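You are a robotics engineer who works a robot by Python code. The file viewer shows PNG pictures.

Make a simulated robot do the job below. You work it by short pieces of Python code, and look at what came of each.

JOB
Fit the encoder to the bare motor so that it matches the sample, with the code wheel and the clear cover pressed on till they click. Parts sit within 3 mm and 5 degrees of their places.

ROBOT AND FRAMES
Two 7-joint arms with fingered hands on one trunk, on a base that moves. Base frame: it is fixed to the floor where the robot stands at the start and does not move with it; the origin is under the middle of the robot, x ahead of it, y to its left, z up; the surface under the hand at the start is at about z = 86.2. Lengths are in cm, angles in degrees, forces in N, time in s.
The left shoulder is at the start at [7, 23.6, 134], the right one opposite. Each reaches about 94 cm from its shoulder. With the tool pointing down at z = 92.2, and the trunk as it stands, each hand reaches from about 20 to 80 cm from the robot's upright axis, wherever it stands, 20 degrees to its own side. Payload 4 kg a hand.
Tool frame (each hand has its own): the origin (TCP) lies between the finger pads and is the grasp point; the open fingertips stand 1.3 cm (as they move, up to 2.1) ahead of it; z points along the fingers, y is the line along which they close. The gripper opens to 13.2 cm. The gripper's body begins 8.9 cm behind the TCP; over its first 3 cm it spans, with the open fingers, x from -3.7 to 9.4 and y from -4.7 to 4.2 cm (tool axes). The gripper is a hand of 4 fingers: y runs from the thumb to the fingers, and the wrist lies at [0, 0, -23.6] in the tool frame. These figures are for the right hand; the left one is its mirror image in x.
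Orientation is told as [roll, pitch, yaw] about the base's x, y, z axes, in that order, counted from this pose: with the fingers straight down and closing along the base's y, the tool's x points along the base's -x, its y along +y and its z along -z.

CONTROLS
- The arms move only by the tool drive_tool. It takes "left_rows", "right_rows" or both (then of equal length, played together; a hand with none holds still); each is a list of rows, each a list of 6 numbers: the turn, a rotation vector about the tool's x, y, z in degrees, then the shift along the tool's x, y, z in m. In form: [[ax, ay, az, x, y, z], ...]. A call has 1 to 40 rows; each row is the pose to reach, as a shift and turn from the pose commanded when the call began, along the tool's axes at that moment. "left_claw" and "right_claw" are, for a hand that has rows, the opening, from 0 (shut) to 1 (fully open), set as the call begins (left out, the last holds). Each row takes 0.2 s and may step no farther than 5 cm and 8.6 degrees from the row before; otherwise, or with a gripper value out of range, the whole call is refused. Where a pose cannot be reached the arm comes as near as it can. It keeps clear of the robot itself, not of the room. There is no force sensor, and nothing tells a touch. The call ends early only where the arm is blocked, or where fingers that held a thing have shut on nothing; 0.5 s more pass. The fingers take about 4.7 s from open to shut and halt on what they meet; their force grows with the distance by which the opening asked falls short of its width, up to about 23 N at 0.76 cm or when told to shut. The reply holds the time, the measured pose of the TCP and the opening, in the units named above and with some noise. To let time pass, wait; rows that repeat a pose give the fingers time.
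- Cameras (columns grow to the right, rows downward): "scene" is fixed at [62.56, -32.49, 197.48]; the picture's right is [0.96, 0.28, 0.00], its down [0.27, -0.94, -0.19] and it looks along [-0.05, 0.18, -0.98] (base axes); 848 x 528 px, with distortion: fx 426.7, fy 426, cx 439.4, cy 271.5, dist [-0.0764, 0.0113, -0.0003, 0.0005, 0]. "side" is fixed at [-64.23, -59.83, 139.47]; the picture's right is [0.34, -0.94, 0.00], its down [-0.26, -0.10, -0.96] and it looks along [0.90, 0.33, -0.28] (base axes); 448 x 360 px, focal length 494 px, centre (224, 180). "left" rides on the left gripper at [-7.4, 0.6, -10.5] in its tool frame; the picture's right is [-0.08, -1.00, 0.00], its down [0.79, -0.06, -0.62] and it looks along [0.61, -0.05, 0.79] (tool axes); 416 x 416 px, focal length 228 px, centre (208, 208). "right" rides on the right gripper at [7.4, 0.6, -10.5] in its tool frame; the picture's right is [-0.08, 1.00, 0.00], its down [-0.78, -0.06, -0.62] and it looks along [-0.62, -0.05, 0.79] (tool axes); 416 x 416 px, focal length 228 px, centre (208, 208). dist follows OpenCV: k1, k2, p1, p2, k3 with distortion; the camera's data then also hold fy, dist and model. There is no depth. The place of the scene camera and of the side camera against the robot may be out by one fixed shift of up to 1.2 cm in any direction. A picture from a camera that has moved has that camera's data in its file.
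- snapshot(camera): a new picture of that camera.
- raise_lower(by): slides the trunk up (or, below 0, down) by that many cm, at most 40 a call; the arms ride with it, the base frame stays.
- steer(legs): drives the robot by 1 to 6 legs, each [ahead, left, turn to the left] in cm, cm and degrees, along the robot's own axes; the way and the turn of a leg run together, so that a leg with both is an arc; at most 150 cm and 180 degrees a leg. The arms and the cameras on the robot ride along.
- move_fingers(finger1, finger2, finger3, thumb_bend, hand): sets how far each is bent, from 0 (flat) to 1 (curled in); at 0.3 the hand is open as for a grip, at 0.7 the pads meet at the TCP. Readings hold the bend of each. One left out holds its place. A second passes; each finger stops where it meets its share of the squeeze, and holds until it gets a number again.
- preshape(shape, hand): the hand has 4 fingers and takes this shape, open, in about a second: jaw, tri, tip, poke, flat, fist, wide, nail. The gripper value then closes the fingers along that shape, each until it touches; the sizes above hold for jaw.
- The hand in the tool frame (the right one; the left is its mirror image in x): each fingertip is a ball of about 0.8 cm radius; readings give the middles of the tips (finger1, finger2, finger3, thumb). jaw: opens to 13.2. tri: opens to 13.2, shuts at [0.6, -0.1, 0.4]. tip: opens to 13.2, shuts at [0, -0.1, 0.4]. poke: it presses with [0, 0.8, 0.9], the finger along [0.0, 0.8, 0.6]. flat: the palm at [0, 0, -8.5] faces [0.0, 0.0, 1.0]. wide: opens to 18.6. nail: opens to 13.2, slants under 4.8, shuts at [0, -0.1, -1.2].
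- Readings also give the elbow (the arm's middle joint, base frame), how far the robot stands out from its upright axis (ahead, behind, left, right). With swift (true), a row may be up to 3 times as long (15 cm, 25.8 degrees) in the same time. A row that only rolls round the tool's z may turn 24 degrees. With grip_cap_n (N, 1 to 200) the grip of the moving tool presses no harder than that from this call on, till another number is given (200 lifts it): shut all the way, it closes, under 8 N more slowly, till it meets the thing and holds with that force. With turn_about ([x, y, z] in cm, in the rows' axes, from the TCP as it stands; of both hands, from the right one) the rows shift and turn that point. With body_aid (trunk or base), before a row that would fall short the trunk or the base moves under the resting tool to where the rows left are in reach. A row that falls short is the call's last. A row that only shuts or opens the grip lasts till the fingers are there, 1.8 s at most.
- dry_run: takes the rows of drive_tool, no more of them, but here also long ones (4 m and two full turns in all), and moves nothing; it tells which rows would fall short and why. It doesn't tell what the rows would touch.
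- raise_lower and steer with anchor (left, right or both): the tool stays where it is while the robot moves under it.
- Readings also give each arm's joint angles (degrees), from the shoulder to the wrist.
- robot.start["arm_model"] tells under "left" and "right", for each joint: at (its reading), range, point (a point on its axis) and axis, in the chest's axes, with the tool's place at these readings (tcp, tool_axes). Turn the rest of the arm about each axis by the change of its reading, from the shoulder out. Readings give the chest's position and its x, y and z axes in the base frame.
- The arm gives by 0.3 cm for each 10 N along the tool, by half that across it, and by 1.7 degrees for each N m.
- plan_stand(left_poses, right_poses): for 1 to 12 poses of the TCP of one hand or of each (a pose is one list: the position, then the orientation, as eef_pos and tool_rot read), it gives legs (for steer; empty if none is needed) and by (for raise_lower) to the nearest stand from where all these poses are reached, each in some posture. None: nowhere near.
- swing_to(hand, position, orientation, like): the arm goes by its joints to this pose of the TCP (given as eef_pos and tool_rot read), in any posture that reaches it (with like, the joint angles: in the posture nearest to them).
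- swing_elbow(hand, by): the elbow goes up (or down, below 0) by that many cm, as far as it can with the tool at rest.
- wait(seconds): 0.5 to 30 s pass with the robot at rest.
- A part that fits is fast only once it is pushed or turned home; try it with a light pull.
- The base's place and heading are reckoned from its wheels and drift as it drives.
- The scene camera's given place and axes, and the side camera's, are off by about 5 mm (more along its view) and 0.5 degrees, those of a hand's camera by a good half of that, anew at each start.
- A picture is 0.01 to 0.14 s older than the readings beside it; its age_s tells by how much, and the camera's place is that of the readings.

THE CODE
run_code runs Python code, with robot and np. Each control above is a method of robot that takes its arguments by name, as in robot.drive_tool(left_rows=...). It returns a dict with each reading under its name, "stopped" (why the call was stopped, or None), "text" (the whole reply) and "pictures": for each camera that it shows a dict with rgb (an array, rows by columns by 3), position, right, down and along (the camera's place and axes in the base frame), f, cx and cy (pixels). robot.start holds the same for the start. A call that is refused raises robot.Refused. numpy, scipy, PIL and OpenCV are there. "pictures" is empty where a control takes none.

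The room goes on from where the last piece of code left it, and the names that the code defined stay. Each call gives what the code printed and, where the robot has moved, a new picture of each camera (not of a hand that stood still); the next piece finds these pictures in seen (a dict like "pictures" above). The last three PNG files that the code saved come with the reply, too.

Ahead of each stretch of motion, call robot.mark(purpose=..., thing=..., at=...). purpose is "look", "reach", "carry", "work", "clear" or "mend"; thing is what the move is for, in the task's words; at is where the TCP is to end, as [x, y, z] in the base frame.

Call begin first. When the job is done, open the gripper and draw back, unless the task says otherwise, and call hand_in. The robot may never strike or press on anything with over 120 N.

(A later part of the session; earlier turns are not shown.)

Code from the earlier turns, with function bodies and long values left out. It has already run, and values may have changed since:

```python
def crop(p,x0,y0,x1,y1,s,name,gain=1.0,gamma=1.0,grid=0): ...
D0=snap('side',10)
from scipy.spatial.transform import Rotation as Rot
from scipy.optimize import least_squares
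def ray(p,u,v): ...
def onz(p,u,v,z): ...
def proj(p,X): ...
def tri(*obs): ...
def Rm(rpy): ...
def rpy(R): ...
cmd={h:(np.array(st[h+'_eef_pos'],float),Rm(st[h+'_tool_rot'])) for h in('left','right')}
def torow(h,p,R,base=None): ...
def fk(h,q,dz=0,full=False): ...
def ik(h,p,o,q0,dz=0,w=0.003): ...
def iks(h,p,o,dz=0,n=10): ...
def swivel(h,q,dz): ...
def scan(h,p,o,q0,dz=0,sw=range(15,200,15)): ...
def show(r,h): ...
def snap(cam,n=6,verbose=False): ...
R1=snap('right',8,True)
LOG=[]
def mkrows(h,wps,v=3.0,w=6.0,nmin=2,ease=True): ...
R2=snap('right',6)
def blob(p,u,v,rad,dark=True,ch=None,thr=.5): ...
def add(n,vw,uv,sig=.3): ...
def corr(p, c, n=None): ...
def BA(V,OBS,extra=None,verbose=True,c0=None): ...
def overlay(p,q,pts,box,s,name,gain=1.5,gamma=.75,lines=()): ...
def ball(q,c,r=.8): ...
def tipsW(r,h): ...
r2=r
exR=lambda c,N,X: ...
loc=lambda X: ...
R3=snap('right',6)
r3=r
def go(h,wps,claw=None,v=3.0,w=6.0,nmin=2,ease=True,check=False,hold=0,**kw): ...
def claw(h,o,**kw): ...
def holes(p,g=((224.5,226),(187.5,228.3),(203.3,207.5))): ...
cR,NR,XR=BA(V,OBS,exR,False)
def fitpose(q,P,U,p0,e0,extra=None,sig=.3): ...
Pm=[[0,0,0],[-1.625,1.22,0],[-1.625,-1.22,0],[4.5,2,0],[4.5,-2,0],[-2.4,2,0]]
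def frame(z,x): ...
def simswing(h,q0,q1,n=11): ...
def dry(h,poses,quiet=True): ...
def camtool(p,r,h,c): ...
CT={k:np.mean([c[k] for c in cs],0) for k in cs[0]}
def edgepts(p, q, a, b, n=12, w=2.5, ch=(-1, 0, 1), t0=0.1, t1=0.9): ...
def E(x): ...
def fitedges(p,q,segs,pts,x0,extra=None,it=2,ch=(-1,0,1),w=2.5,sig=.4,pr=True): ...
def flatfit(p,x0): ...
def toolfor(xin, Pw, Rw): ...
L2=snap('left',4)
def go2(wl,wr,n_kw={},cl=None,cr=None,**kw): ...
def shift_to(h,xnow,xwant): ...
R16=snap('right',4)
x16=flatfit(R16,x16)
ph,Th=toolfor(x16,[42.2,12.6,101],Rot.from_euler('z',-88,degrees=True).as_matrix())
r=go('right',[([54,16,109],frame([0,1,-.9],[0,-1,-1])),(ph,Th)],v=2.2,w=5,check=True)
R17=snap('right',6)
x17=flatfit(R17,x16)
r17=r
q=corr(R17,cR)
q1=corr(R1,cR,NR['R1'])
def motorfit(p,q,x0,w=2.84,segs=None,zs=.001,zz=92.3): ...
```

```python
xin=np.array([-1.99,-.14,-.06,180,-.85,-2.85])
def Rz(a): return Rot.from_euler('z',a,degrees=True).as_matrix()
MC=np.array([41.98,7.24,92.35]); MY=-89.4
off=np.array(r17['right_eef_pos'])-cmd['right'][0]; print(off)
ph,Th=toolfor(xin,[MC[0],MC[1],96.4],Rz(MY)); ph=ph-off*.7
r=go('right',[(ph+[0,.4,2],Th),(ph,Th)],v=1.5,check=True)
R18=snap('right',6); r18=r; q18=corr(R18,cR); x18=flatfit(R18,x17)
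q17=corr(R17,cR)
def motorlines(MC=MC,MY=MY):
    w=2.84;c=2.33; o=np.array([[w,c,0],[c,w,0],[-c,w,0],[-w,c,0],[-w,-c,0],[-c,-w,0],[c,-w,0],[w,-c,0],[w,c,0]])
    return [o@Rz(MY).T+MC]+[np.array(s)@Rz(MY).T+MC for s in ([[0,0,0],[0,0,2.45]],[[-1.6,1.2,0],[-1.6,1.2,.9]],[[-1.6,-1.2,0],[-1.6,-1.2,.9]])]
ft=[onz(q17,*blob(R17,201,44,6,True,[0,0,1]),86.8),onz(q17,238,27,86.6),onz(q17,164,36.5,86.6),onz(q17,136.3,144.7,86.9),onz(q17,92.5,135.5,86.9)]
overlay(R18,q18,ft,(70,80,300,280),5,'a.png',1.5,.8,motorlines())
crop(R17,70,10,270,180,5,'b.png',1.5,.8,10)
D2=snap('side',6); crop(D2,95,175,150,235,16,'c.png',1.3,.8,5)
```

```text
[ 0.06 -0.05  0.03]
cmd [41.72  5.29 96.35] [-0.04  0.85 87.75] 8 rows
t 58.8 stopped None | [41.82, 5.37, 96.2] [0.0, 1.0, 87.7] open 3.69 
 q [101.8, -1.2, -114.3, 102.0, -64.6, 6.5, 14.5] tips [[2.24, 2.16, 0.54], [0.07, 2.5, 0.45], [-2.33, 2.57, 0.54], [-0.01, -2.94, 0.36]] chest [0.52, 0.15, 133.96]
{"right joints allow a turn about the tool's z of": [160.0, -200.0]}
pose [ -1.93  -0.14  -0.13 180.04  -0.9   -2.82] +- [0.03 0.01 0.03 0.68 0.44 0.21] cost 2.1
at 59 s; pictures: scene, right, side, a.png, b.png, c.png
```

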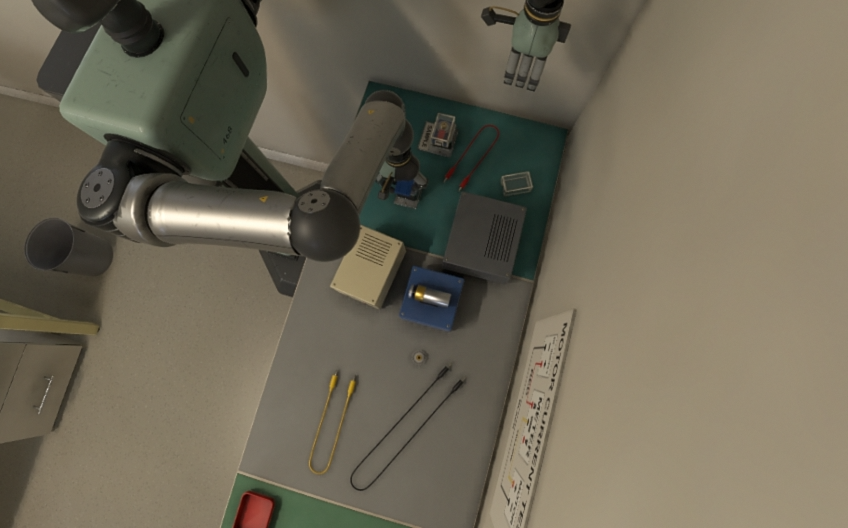

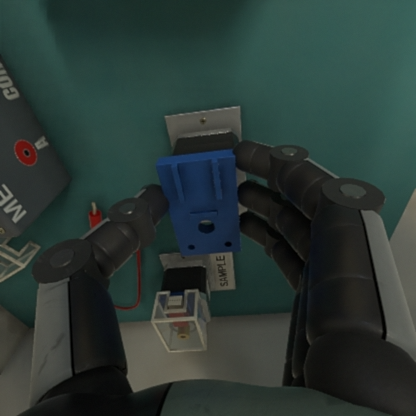

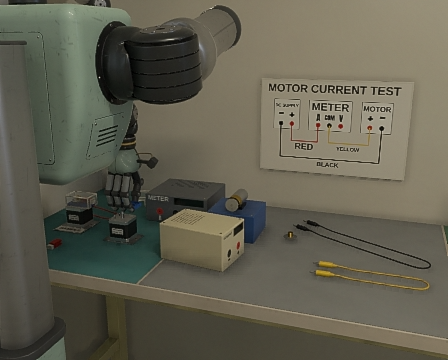

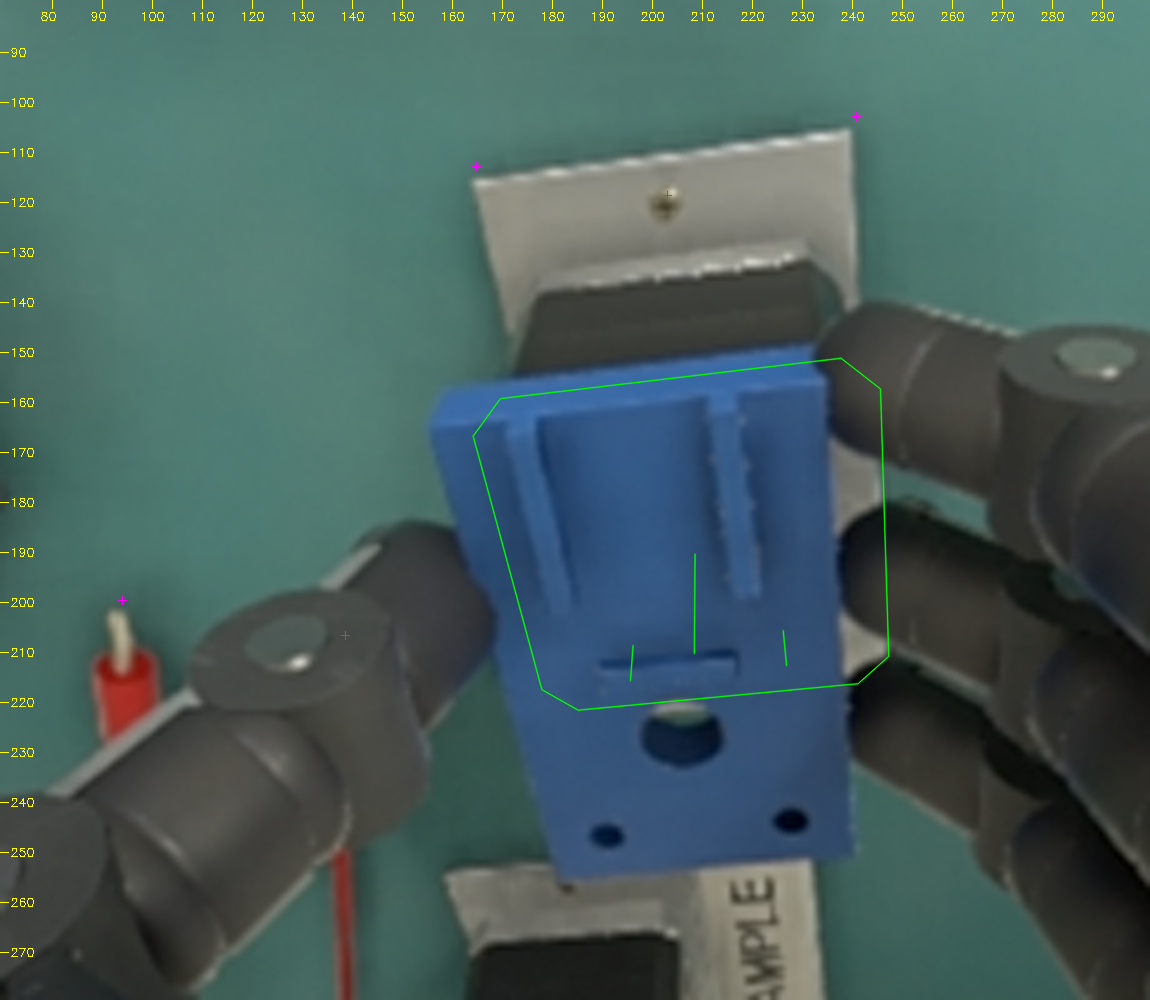

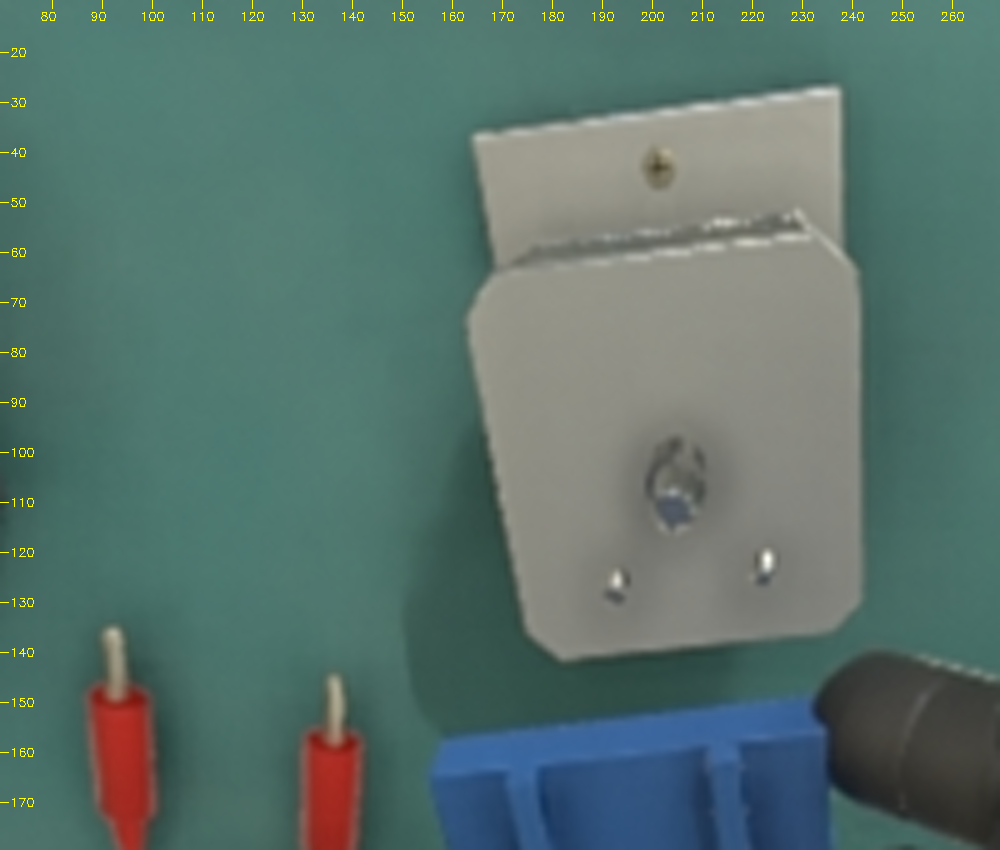

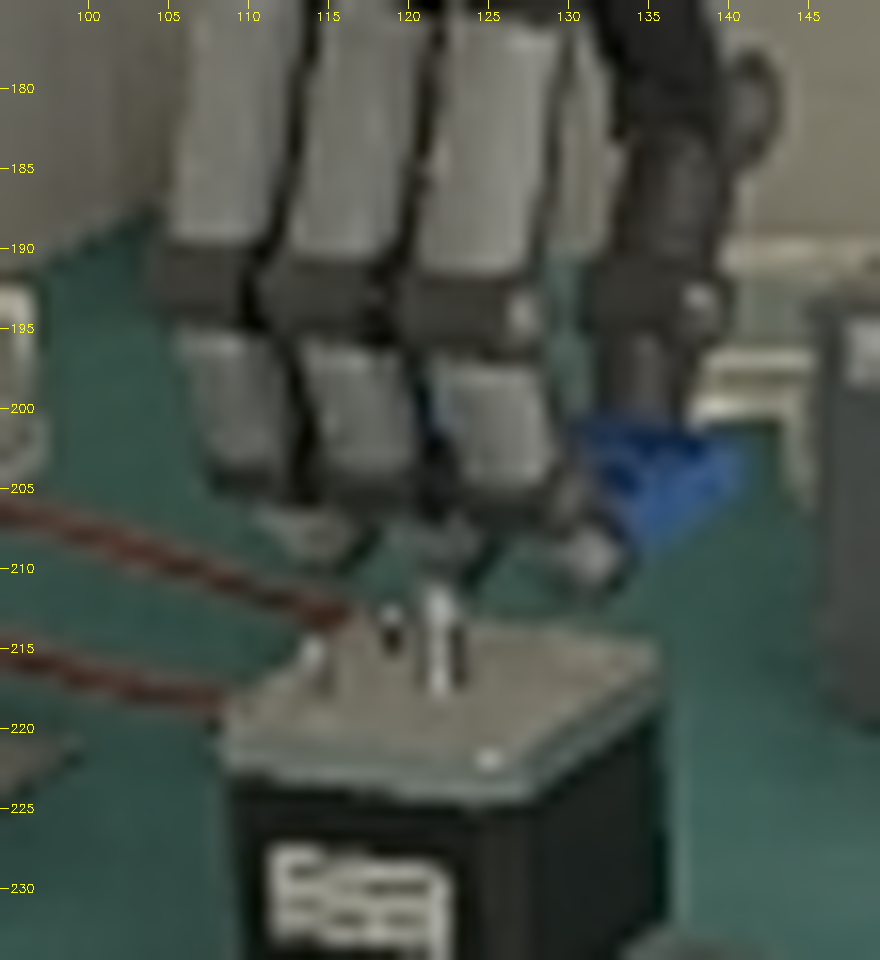

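```python
def camW(C,p,T): return dict(position=p+T@C['position'],right=T@C['right'],down=T@C['down'],along=T@C['along'],f=C['f'],cx=C['cx'],cy=C['cy'])
def locate(C,p0,T0,pts,lines=(),sp=.15,sr=.12):
    def cam(x): return camW(C,p0+x[:3],Rot.from_rotvec(np.radians(x[3:])).as_matrix()@T0)
    def f(x):
        q=cam(x); r=[(proj(q,P)[0]-u)/.4 for P,u in pts]
        for (a,b),u in lines:
            A,Bb=proj(q,np.array([a,b])); d=(Bb-A)/np.linalg.norm(Bb-A); r.append([(np.array(u)-A)@[-d[1],d[0]]/.4])
        return np.concatenate(r+[x[:3]/sp,x[3:]/sr])
    s=least_squares(f,np.zeros(6)); print('d',s.x,'res',s.fun[:-6]*.4); return p0+s.x[:3],Rot.from_rotvec(np.radians(s.x[3:])).as_matrix()@T0
FSEG=lambda z:[[[4.45,3.2,z],[4.45,-3.2,z]],[[4.4,3.2,z],[3,3.2,z]],[[4.4,-3.2,z],[3,-3.2,z]]]
def corners(p,q):
    es=[edgepts(p,q,*(np.array(s)@Rz(MY).T+MC),ch=(1,0,0),w=4) for s in FSEG(-5.75)]
    ls=[]
    for e in es:
        m=e.mean(0); d=np.linalg.svd(e-m)[2][1]; ls.append(np.r_[d,-d@m])
    return [(lambda v:v[:2]/v[2])(np.cross(ls[0],l)) for l in ls[1:]]
c17=corners(R17,q17); c18=corners(R18,q18); print(c17,c18)
FT=[onz(q17,*u,86.55) for u in c17]+[onz(q17,201.3,43.3,86.8),onz(q17,92.3,135,86.95)]; print(FT)
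ML=motorlines()[0]
pT,TT=locate(CT,*cmd['right'],list(zip(FT,c18+[(202.4,120.3),(93.2,201.7)])),[((ML[3],ML[4]),(206,221.5)),((ML[5],ML[6]),(245.3,177))])
print('hole at',pT+TT@xin[:3],'yaw',Rot.from_matrix(TT@E(xin)).as_euler('xyz',degrees=True),'target',MC)
crop(R18,190,165,255,240,14,'a.png',1.5,.8,5)
```

```text
[array([163.96,  36.47]), array([237.56,  26.57])] [array([164.07, 115.54]), array([239.57, 105.35])]
[array([45.22,  2.77, 86.55]), array([38.83,  2.71, 86.55]), array([42.03,  3.56, 86.8 ]), array([54.73, 10.47, 86.95])]
d [ 0.12 -0.15 -0.08 -0.04  0.03 -0.04] res [-0.03 -0.35 -0.14 -0.34  0.04  0.71  0.06 -0.37 -0.19  0.01]
hole at [42.07  7.12 96.3 ] yaw [ -0.03  -0.04 -89.44] target [41.98  7.24 92.35]
at 59 s; pictures: a.png
```

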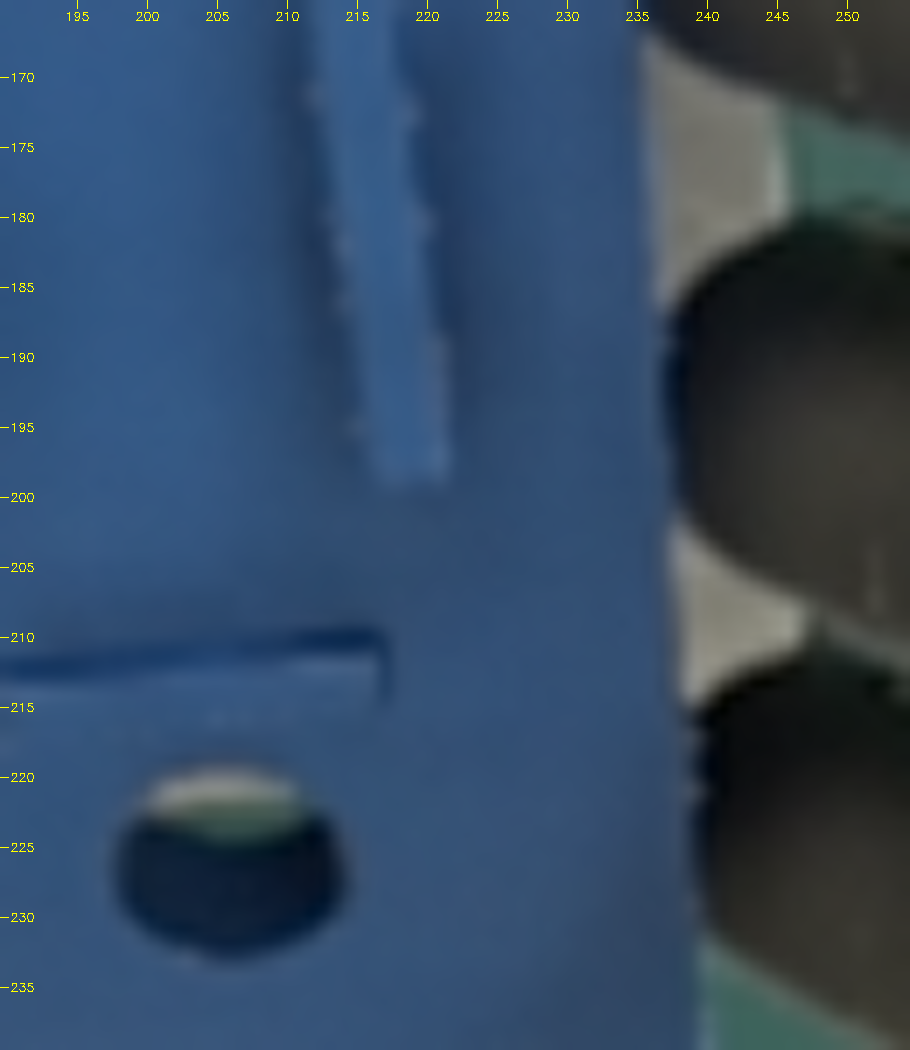

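```python
p0,T0=cmd['right']; p1=p0+[-.09,.12,-.4]
r=go('right',[(p1,T0),(p1+[0,0,-1.55],T0)],v=.5,ease=False)
R19=snap('right',6); x19=flatfit(R19,x17)
def locfoot(p,extra_pts=(),lines=(),d=(0,0,0)):
    p0,T0=cmd['right']; q=camW(CT,p0+d,T0); c=corners(p,q)
    pT,TT=locate(CT,p0+d,T0,list(zip(FT,c))+list(extra_pts),lines,sp=.08); return pT,TT
pT,TT=locfoot(R19,d=[.12,-.15,-.08]); print('hole at',pT+TT@xin[:3])
overlay(R19,camW(CT,pT,TT),FT,(150,110,260,265),8,'a.png',1.5,.8,motorlines())
crop(R19,180,205,245,260,16,'b.png',1.5,.8,5)
```

```text
cmd [41.63  5.41 94.4 ] [-0.04  0.85 87.75] 4 rows
t 60.6 stopped None | [41.75, 5.63, 94.27] [-0.1, 1.0, 87.7] open 3.69 
 q [99.6, -2.1, -115.9, 100.4, -63.5, 4.6, 13.7] tips [[2.24, 2.16, 0.54], [0.01, 2.41, 0.41], [-2.33, 2.57, 0.54], [-0.01, -2.94, 0.36]] chest [0.51, 0.15, 133.96]
{"right joints allow a turn about the tool's z of": [160.0, -200.0]}
pose [ -1.93  -0.14  -0.13 179.89  -0.98  -2.85] +- [0.03 0.01 0.03 0.75 0.44 0.21] cost 2.3
d [ 0.08  0.01 -0.03  0.01 -0.02  0.  ] res [ 0.14 -0.08 -0.29  0.07]
hole at [42.05  7.26 94.32]
at 61 s; pictures: scene, right, side, a.png, b.png
```

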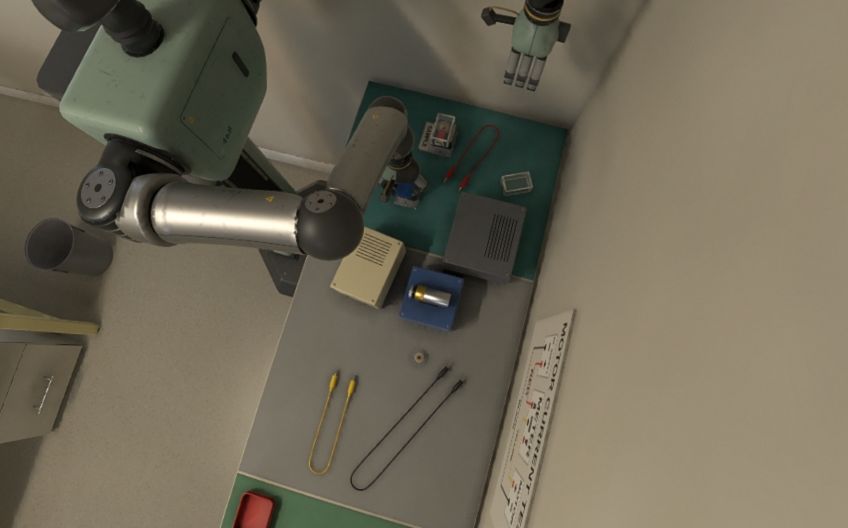

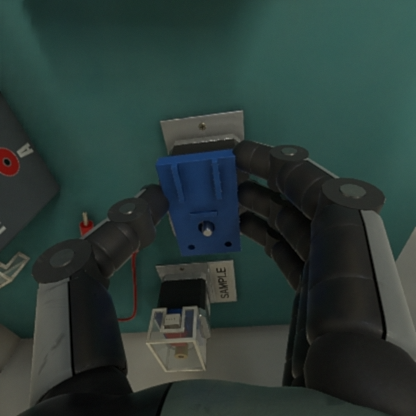

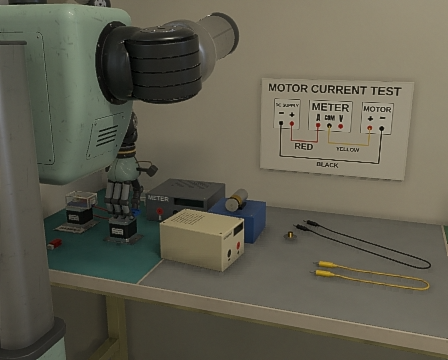

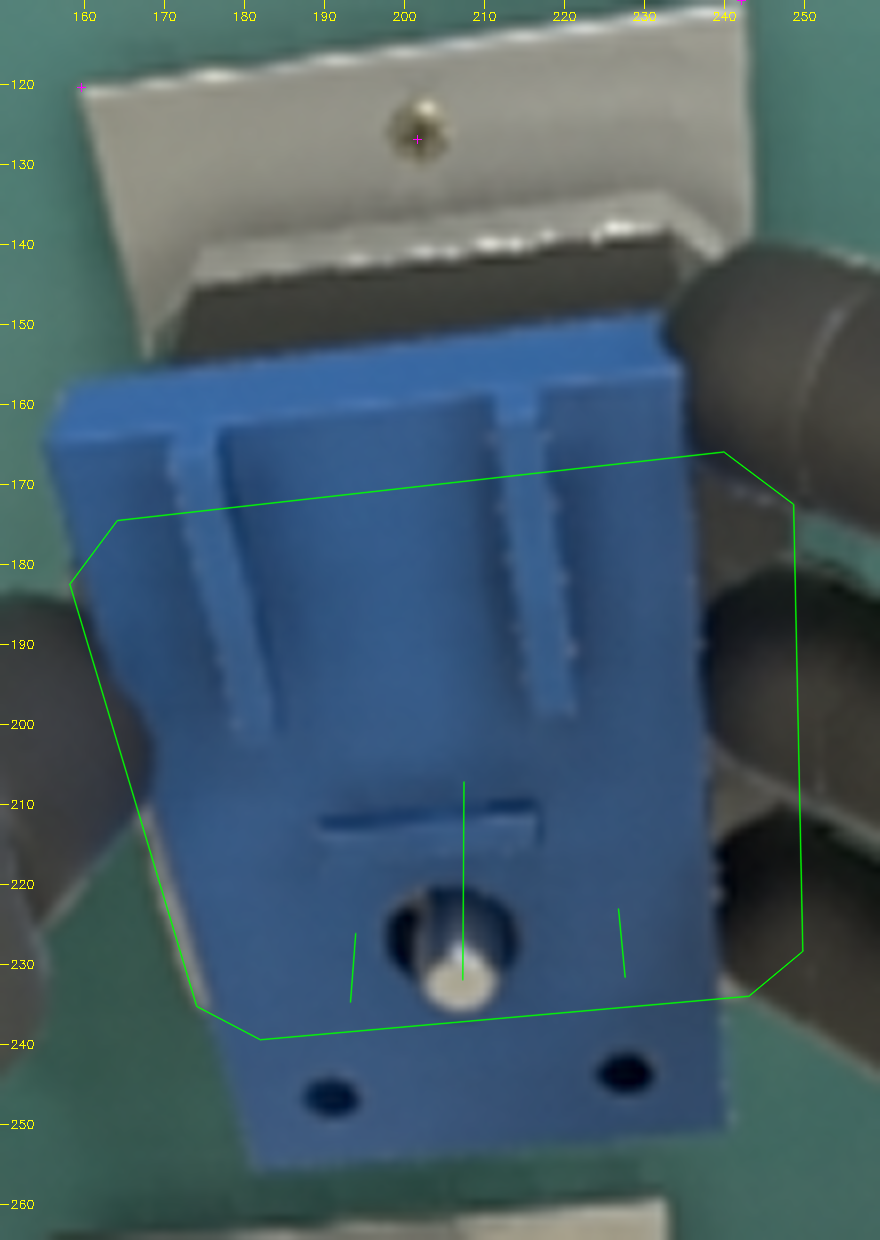

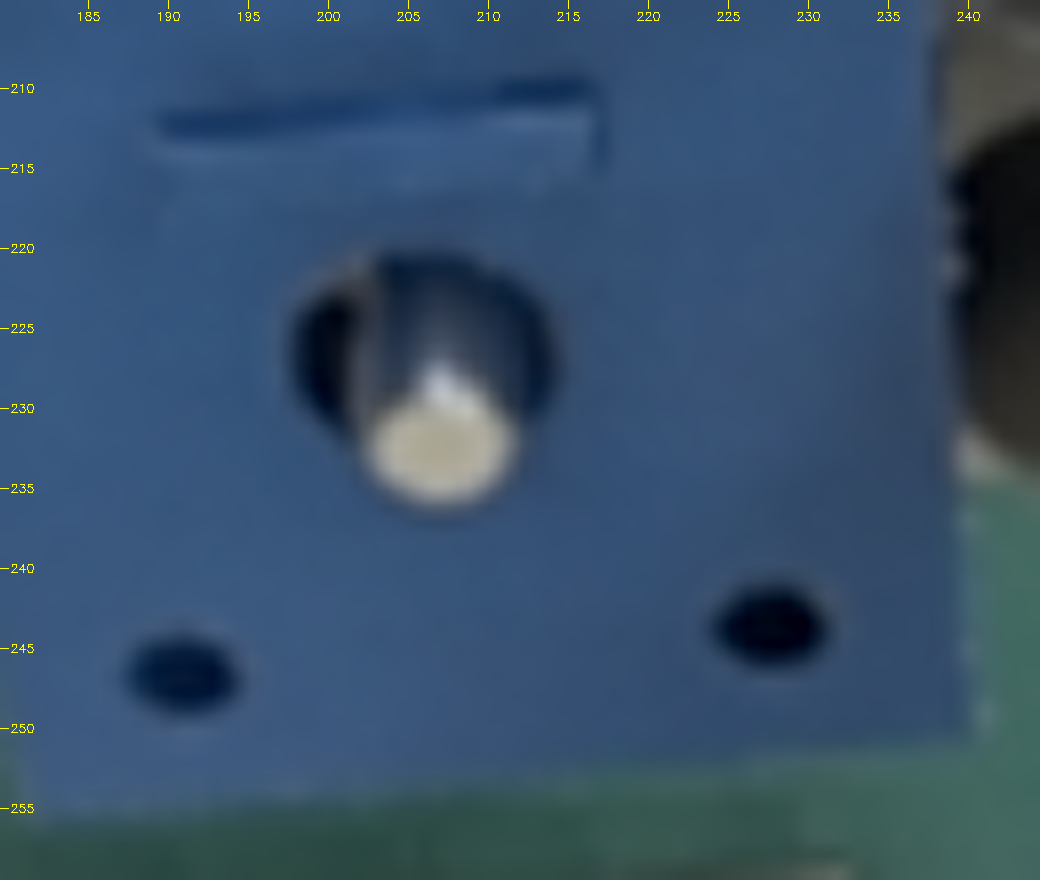

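```python
p0,T0=cmd['right']; p1=p0+[-.09,-.03,-.1]
r=go('right',[(p1,T0),(p1+[0,0,-.6],T0)],v=.2,ease=False)
R20=snap('right',6); x20=flatfit(R20,x17)
pT,TT=locfoot(R20,d=[.18,-.14,-.1]); print('hole at',pT+TT@xin[:3])
overlay(R20,camW(CT,pT,TT),FT,(140,110,280,265),7,'a.png',1.5,.8,motorlines())
crop(R20,180,205,245,260,16,'b.png',2,.8,5)
```

```text
cmd [41.54  5.38 93.7 ] [-0.04  0.85 87.75] 4 rows
t 61.9 stopped None | [41.74, 5.43, 93.86] [-0.2, 0.7, 87.7] open 3.69 
 q [99.0, -2.0, -116.2, 100.4, -63.1, 4.0, 13.5] tips [[2.24, 2.16, 0.54], [0.01, 2.41, 0.41], [-2.33, 2.57, 0.54], [-0.01, -2.94, 0.36]] chest [0.48, 0.03, 134.14]
{"right joints allow a turn about the tool's z of": [160.0, -200.0]}
pose [ -1.92  -0.14  -0.32 182.36  -4.33  -2.44] +- [0.03 0.01 0.04 1.6  0.55 0.24] cost 17.4
d [ 0.07  0.02  0.02  0.   -0.02 -0.01] res [-0.1  -0.05 -0.02  0.11]
hole at [42.01  7.24 93.65]
at 62 s; pictures: scene, right, side, a.png, b.png
```

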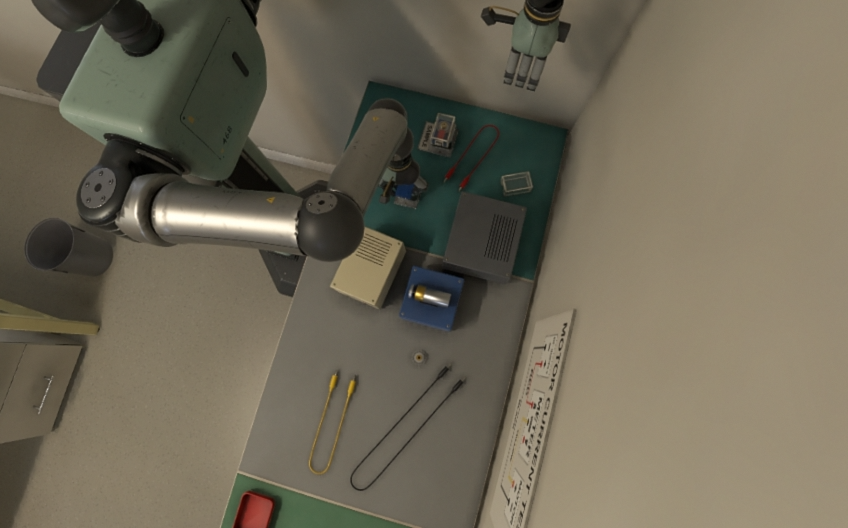

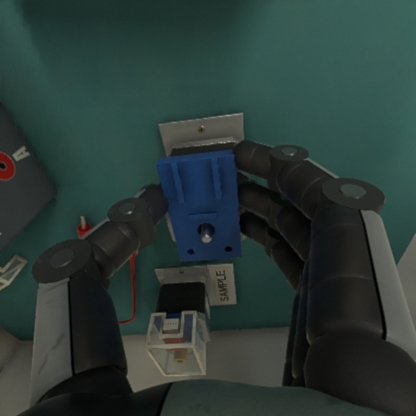

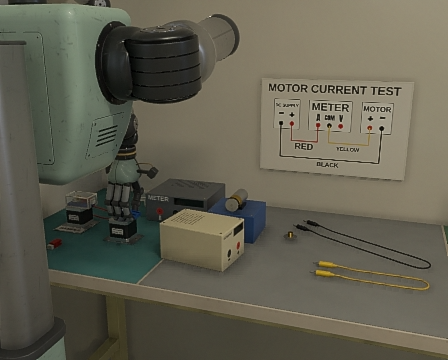

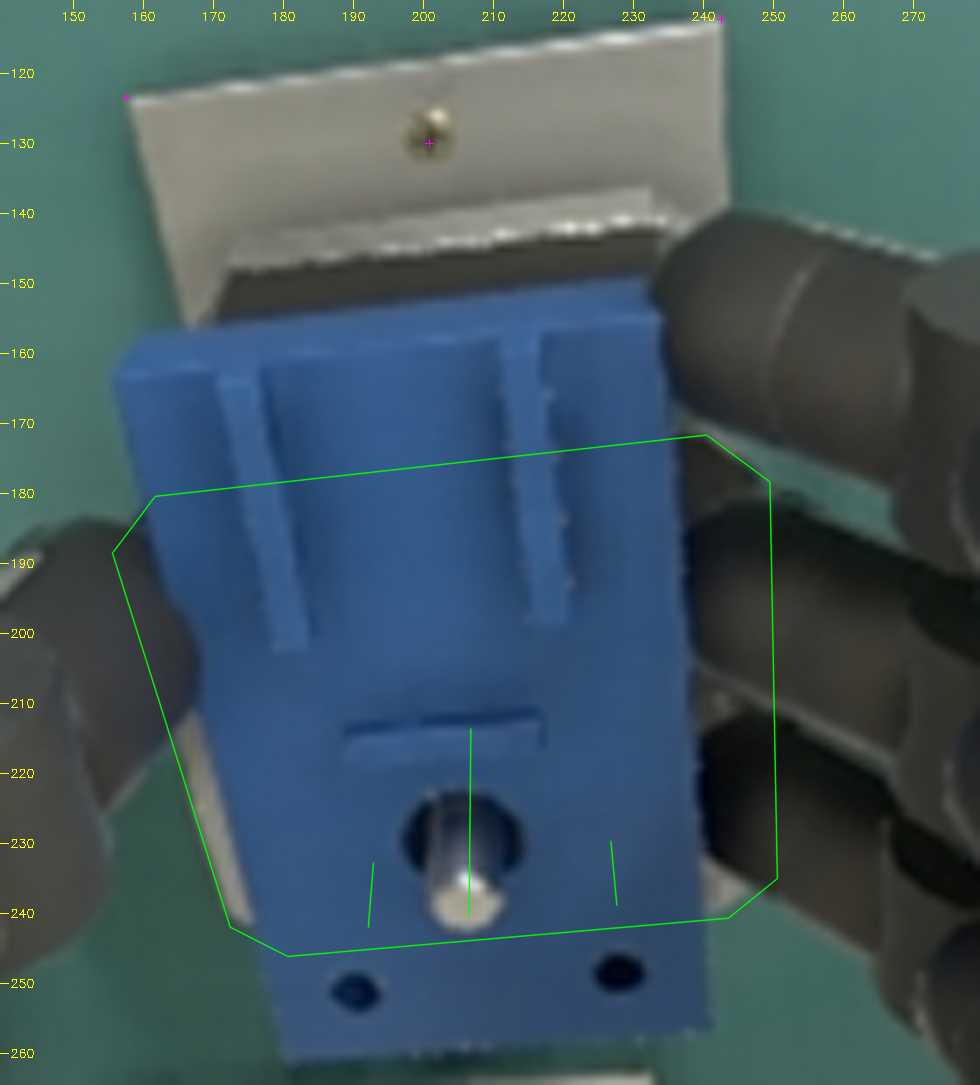

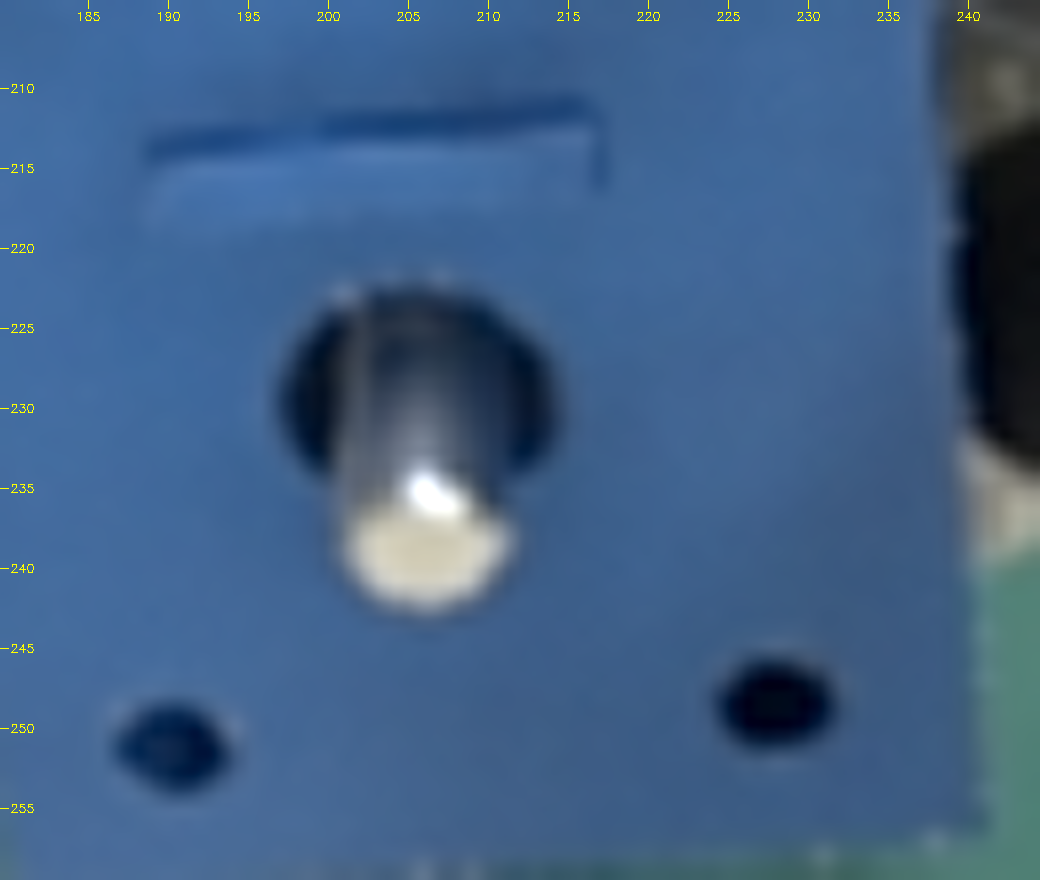

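```python
def lum_edges(p,q,a,b,n=10,w=2.2,ch=(.3,.59,.11),t0=.1,t1=.9): return edgepts(p,q,a,b,n,w,ch,t0,t1)
def logof(zc):
    for h,(p,T),rr in LOG[::-1]:
        if h=='right' and abs(p[2]-zc)<.02: return p,T,np.array(rr['right_eef_pos']),Rm(rr['right_tool_rot'])
VW={'17':(R17,logof(101.0)),'18':(R18,logof(96.35)),'19':(R19,logof(94.40)),'20':(R20,logof(93.70))}
for k,(p,l) in VW.items(): print(k,l[2]-l[0],Rot.from_matrix(l[3]@l[1].T).as_rotvec(degrees=True))
crop(R17,186,116,230,134,28,'a.png',1.4,1,2)
crop(L2,262,186,286,210,36,'b.png',1,1,2)
crop(D0,106,204,130,224,40,'c.png',1.2,1,2)
for z in (92.8,): print(onz(q17,*blob(R17,192.9,125.4,2.5,False),z),onz(q17,*blob(R17,223,121.6,2.8,False),z))
for p,g in [(R2,((194,140),(219,138.3))),(R3,((190,227.3),(227.4,225.3))),(R16,((191,246.7),(227.7,243.6))),(R17,((191,246.7),(227.7,243.6))),(R19,((191,246.7),(227.7,243.6))),(R20,((190.4,251.4),(228,248.6)))]:
    a=np.array([blob(p,*u,5,True) for u in g]); print(a.ravel(),np.linalg.norm(a[0]-a[1]))
```

```text
17 [ 0.06 -0.05  0.03] [-0.21 -0.14 -0.01]
18 [ 0.1   0.08 -0.15] [-0.15  0.05 -0.05]
19 [ 0.12  0.22 -0.13] [-0.15 -0.05 -0.05]
20 [0.2  0.05 0.16] [ 0.14 -0.16 -0.05]
[43.1   8.73 92.8 ] [40.67  8.64 92.8 ]
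[193.97 140.1  219.06 138.39] 25.148204707294717
[189.9  227.52 227.35 225.52] 37.5033665155543
[191.09 246.98 227.92 243.77] 36.96962266510166
[191.21 246.82 227.76 243.74] 36.67954334503087
[191.03 246.78 227.75 243.73] 36.846450303930226
[190.48 251.31 228.01 248.57] 37.6298883867598
at 62 s; pictures: a.png, b.png, c.png
```

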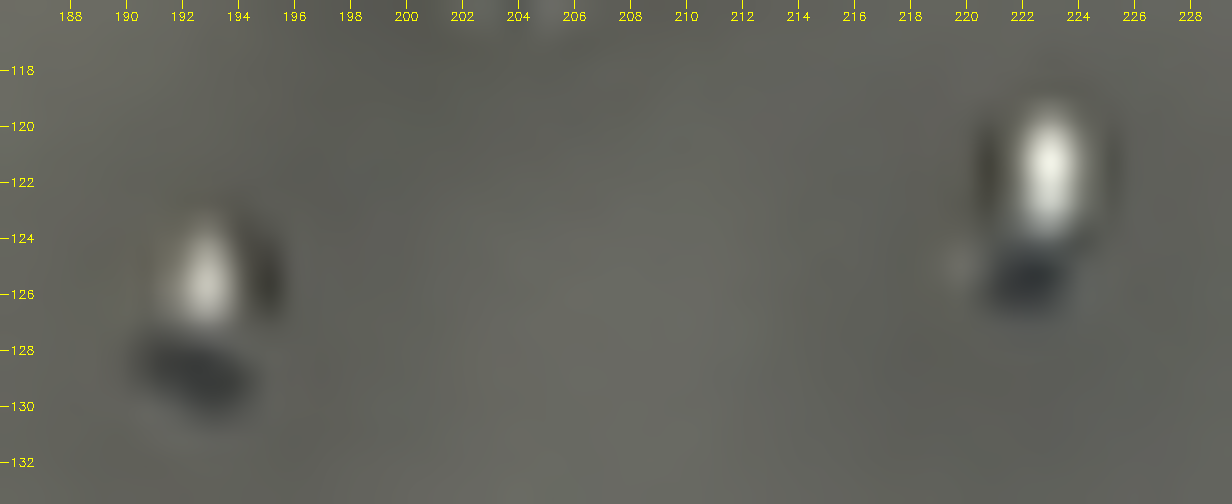

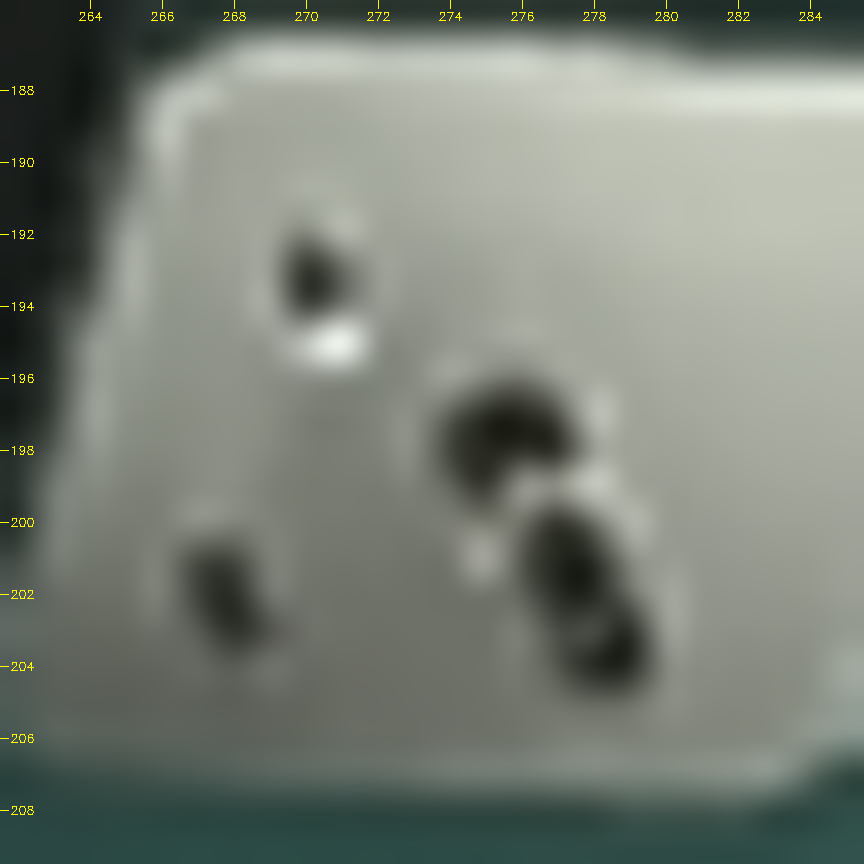

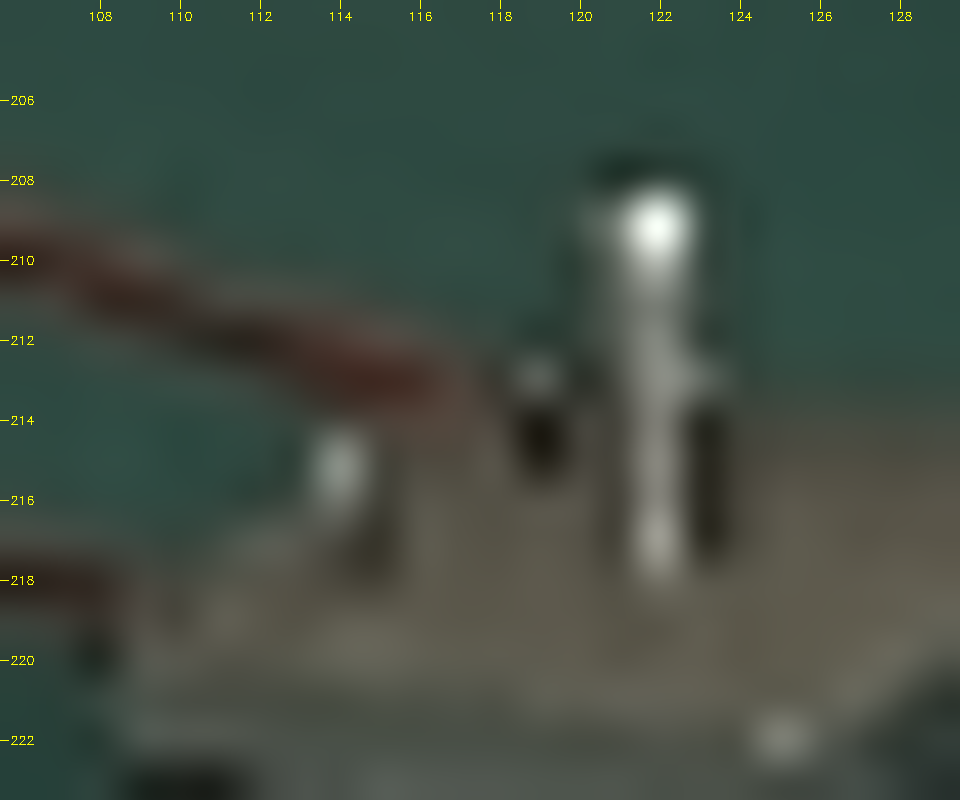

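```python
# joint fit: dims shared between plate holes and motor pins
OB={'17':dict(fc=c17,shaft=(204.3,111.7),pins=[(192.4,128.8),(222.0,125.3)]),'18':dict(fc=c18),'19':dict(fc=corners(R19,camW(CT,VW['19'][1][0]+[.2,-.14,-.1],VW['19'][1][1])),shaft=blob(R19,207,232.5,7,False,[1,0,0])),'20':dict(fc=corners(R20,camW(CT,VW['20'][1][0]+[.25,-.12,-.1],VW['20'][1][1])),shaft=(206.1,238.8))}
print(OB['19']['shaft']); OB['19']['shaft']=(207,232.5)
W_=lambda P:np.array(P)@Rz(MY).T+MC
sides=[[[.8,1],[-.8,1]],[[.8,-1],[-.8,-1]],[[-1,.8],[-1,-.8]],[[1,.8],[1,-.8]]]
ED={'17':[(s,lum_edges(R17,q17,*W_(np.c_[np.array(s)*2.84,[0,0]]),n=4)) for s in sides[:3]]+[(sides[3],np.array([[185,62.3],[225,57.2]]))],
    '18':[(sides[2],np.array([[206,221.6]])),(sides[1],np.array([[245.6,177]]))],
    '20':[(sides[0],np.array([[167.4,226],[170.3,236]]))]}
ED['20']=[(sides[0],lum_edges(R20,camW(CT,pT,TT),*W_([[-.3,2.84,0],[-1.9,2.84,0]]),n=3))]
HP={'2':(r2,[(193.97,140.1),(219.06,138.39),(205.18,122.15)]),'3':(r3,[(189.9,227.52),(227.35,225.52),blob(R3,206.5,206.5,11,True)]),'1':(None,[(164.35,6.85),(183.53,4.84)])}
x20p=dict(h=[(190.48,251.31),(228.01,248.57),(205.5,229.4)],c=[(155.6,163.3),(234.2,154.5),(179.9,261.4),(241.1,256.8)])
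x19p=dict(h=[(191.1,246.85),(227.8,243.75),(205.9,226.7)],c=[(155.4,165.2),(234.7,155.6),(181.3,255.6),(240.2,250.7)])
C3=[(158.6,136.8),(241.2,131.3),(179.4,236.4),(239.6,232.9)]; C2=[(175.7,67.3),(225.4,63.3),(186.8,148.2),(227.5,145.2)]
names=['mx','my','mz','yaw','w','fx','fy','fz','hs','hp','a','b','L1','L2','Wd','px','py','pz','pyaw']
x0=np.r_[41.98,7.24,92.35,-89.4,2.84,4.5,3.2,-5.8,2.55,1.0,1.62,1.22,4.5,2.4,2,69.3,-25.47,86.97,4.9, np.zeros(36), xin,[-1.92,-.14,-.32,180,-4.3,-2.5],np.zeros(3)]
def model(x,contact=True):
    d=dict(zip(names,x)); N=x[19:55].reshape(6,6); r=[]; M0=np.array([d['mx'],d['my'],d['mz']]); W=lambda P:np.array(P,float)@Rz(d['yaw']).T+M0
    dC=Rot.from_rotvec(np.radians(x[67:70])).as_matrix(); C=dict(CT); C.update({k:dC@CT[k] for k in('right','down','along')}); r.append(x[67:70]/.15)
    poses={}
    for i,k in enumerate(OB):
        pc,Tc,pr_,Tr=VW[k][1]; p=(pc+pr_)/2+N[i,:3]; T=Rot.from_rotvec(np.radians(N[i,3:])+Rot.from_matrix(Tr@Tc.T).as_rotvec()*.7).as_matrix()@Tc; q=camW(C,p,T); poses[k]=(p,T); o=OB[k]
        r.append(((proj(q,W([[d['fx'],d['fy'],d['fz']],[d['fx'],-d['fy'],d['fz']]]))-o['fc'])/.35).ravel())
        if 'shaft' in o: r.append((proj(q,W([0,0,d['hs']]))[0]-o['shaft'])/.35)
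        if 'pins' in o: r.append(((proj(q,W([[-d['a'],d['b'],d['hp']],[-d['a'],-d['b'],d['hp']]]))-o['pins'])/.3).ravel())
        for s,e in ED.get(k,[]):
            A,Bb=proj(q,W(np.c_[np.array(s)*d['w'],[0,0]])); dd=(Bb-A)/np.linalg.norm(Bb-A); r.append((e-A)@[-dd[1],dd[0]]/.4)
    Hh=np.array([[-d['a'],d['b'],0],[-d['a'],-d['b'],0],[0,0,0]]); Cc=np.array([[d['L1'],d['Wd'],0],[d['L1'],-d['Wd'],0],[-d['L2'],d['Wd'],0],[-d['L2'],-d['Wd'],0]])
    Wp=lambda P:P@Rz(d['pyaw']).T+[d['px'],d['py'],d['pz']]
    for i,k,cc in((4,'2',C2),(5,'3',C3)):
        rr,u=HP[k]; q=camW(C,np.array(rr['right_eef_pos'])+N[i,:3],Rot.from_rotvec(np.radians(N[i,3:])).as_matrix()@Rm(rr['right_tool_rot']))
        r+=[((proj(q,Wp(Hh))-u)/.15).ravel(),((proj(q,Wp(Cc))-cc)/.5).ravel()]
    for xx,ob in((x[55:61],x19p),(x[61:67],x20p)):
        r+=[((proj(C,Hh@E(xx).T+xx[:3])-ob['h'])/np.array([[.15],[.15],[.3]])).ravel(),((proj(C,Cc@E(xx).T+xx[:3])-ob['c'])/.45).ravel()]
    g=np.array([2.0,0,-.4]); r.append((E(x[55:61])@g+x[55:58]-E(x[61:67])@g-x[61:64])/[.03,.05,.15])
    p,T=poses['20']; xx=x[61:67]
    hb=(((Hh-[0,0,.8])@E(xx).T+xx[:3])@T.T+p-M0)@Rz(d['yaw'])-Hh
    if contact: r.append([(hb[:2,2].mean()-d['hp']+.03)/.07])
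    r+=[(N[:,:3]/.08).ravel(),(N[:,3:]/.1).ravel(),[(d['hp']-1)/.12,(d['hs']-2.6)/.15,(d['mz']-92.4)/.2,(d['pz']-86.97)/.1]]
    return np.concatenate(r),hb
for contact in (False,True):
    s=least_squares(lambda x:model(x,contact)[0],x0); cov=np.linalg.pinv(s.jac.T@s.jac); hb=model(s.x)[1]
    J=np.array([(model(s.x+1e-4*e)[1]-hb).ravel()/1e-4 for e in np.eye(len(x0))]).T
    print('cost',s.cost,len(s.fun)-len(x0),dict(zip(names,s.x.round(2).tolist())),s.x[55:]); print('hole bottoms minus targets (motor frame, x=-y world)\n',hb,np.sqrt(np.diag(J@cov@J.T)).reshape(3,3)[0])
JF=s.x
```

```text
(np.float64(207.14), np.float64(232.08))
cost 14.680184490230172 77 {'mx': 41.9, 'my': 7.42, 'mz': 92.28, 'yaw': -89.43, 'w': 2.87, 'fx': 4.55, 'fy': 3.19, 'fz': -5.55, 'hs': 2.54, 'hp': 0.82, 'a': 1.62, 'b': 1.21, 'L1': 4.43, 'L2': 2.38, 'Wd': 2.0, 'px': 69.36, 'py': -25.44, 'pz': 87.1, 'pyaw': 4.82} [ -1.94  -0.16  -0.09 180.05  -1.49  -2.84  -1.89  -0.18  -0.38 179.19  -7.23  -2.87   0.09   0.06   0.01]
hole bottoms minus targets (motor frame, x=-y world)
 [[0.04 0.   1.24]
 [0.05 0.   1.27]
 [0.04 0.   1.07]] [0.1  0.02 0.12]
cost 21.76273075346695 78 {'mx': 41.89, 'my': 7.29, 'mz': 92.47, 'yaw': -89.4, 'w': 2.84, 'fx': 4.5, 'fy': 3.14, 'fz': -5.43, 'hs': 2.49, 'hp': 0.85, 'a': 1.62, 'b': 1.21, 'L1': 4.46, 'L2': 2.38, 'Wd': 2.01, 'px': 69.34, 'py': -25.43, 'pz': 87.05, 'pyaw': 4.83} [ -2.    -0.17  -0.01 180.06  -1.68  -2.86  -1.96  -0.19  -0.3  179.21  -7.47  -2.9    0.11   0.11   0.01]
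hole bottoms minus targets (motor frame, x=-y world)
 [[-0.19  0.04  0.96]
 [-0.18  0.04  0.98]
 [-0.2   0.04  0.78]] [0.08 0.02 0.09]
at 62 s; pictures: none, as the robot has not moved
```

```python
x20=np.array([-1.89,-.18,-.38,179.3,-7.0,-2.87])
p0,T0=cmd['right']; hbW=p0+T0@(x20[:3]+E(x20)@[0,0,-.8])
print(Rot.from_matrix(T0@E(x20)).as_euler('xyz',degrees=True))
robot.mark(purpose='mend',thing='encoder base plate',at=[41.6,5.5,93.9])
pa,Ta=toolfor(x20,hbW+[0,.12,.8+.25],Rz(MY)); print(pa,rpy(Ta))
r=go('right',[(p0+[0,0,.2],T0),(pa,Ta)],v=.25,w=2.5,ease=False)
R21=snap('right',6); x21=flatfit(R21,x20)
pT,TT=locfoot(R21,d=[.22,-.14,-.05]); print('hole at',pT+TT@x20[:3])
crop(R21,180,205,245,265,16,'b.png',2,.8,5)
```

```text
[ -0.7    6.15 -89.38]
[41.53  5.56 94.16] [-1.06  6.96 87.62]
cmd [41.53  5.56 94.16] [-1.06  6.96 87.62] 4 rows
t 63.1 stopped None | [41.64, 5.62, 94.09] [-1.3, 7.0, 87.5] open 3.69 
 q [99.9, -8.2, -116.7, 95.7, -68.2, 7.4, 14.9] tips [[2.24, 2.16, 0.54], [0.01, 2.41, 0.41], [-2.31, 2.53, 0.61], [-0.01, -2.94, 0.36]] chest [0.51, 0.08, 134.14]
{"right joints allow a turn about the tool's z of": [160.0, -160.0]}
pose [ -1.91  -0.16  -0.36 178.46  -5.09  -2.65] +- [0.02 0.01 0.03 0.75 0.5  0.2 ] cost 1.5
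d [ 0.04 -0.03 -0.04 -0.   -0.01 -0.  ] res [ 0.15 -0.1  -0.23  0.03]
hole at [42.05  7.31 94.22]
at 63 s; pictures: scene, right, side, b.png
```

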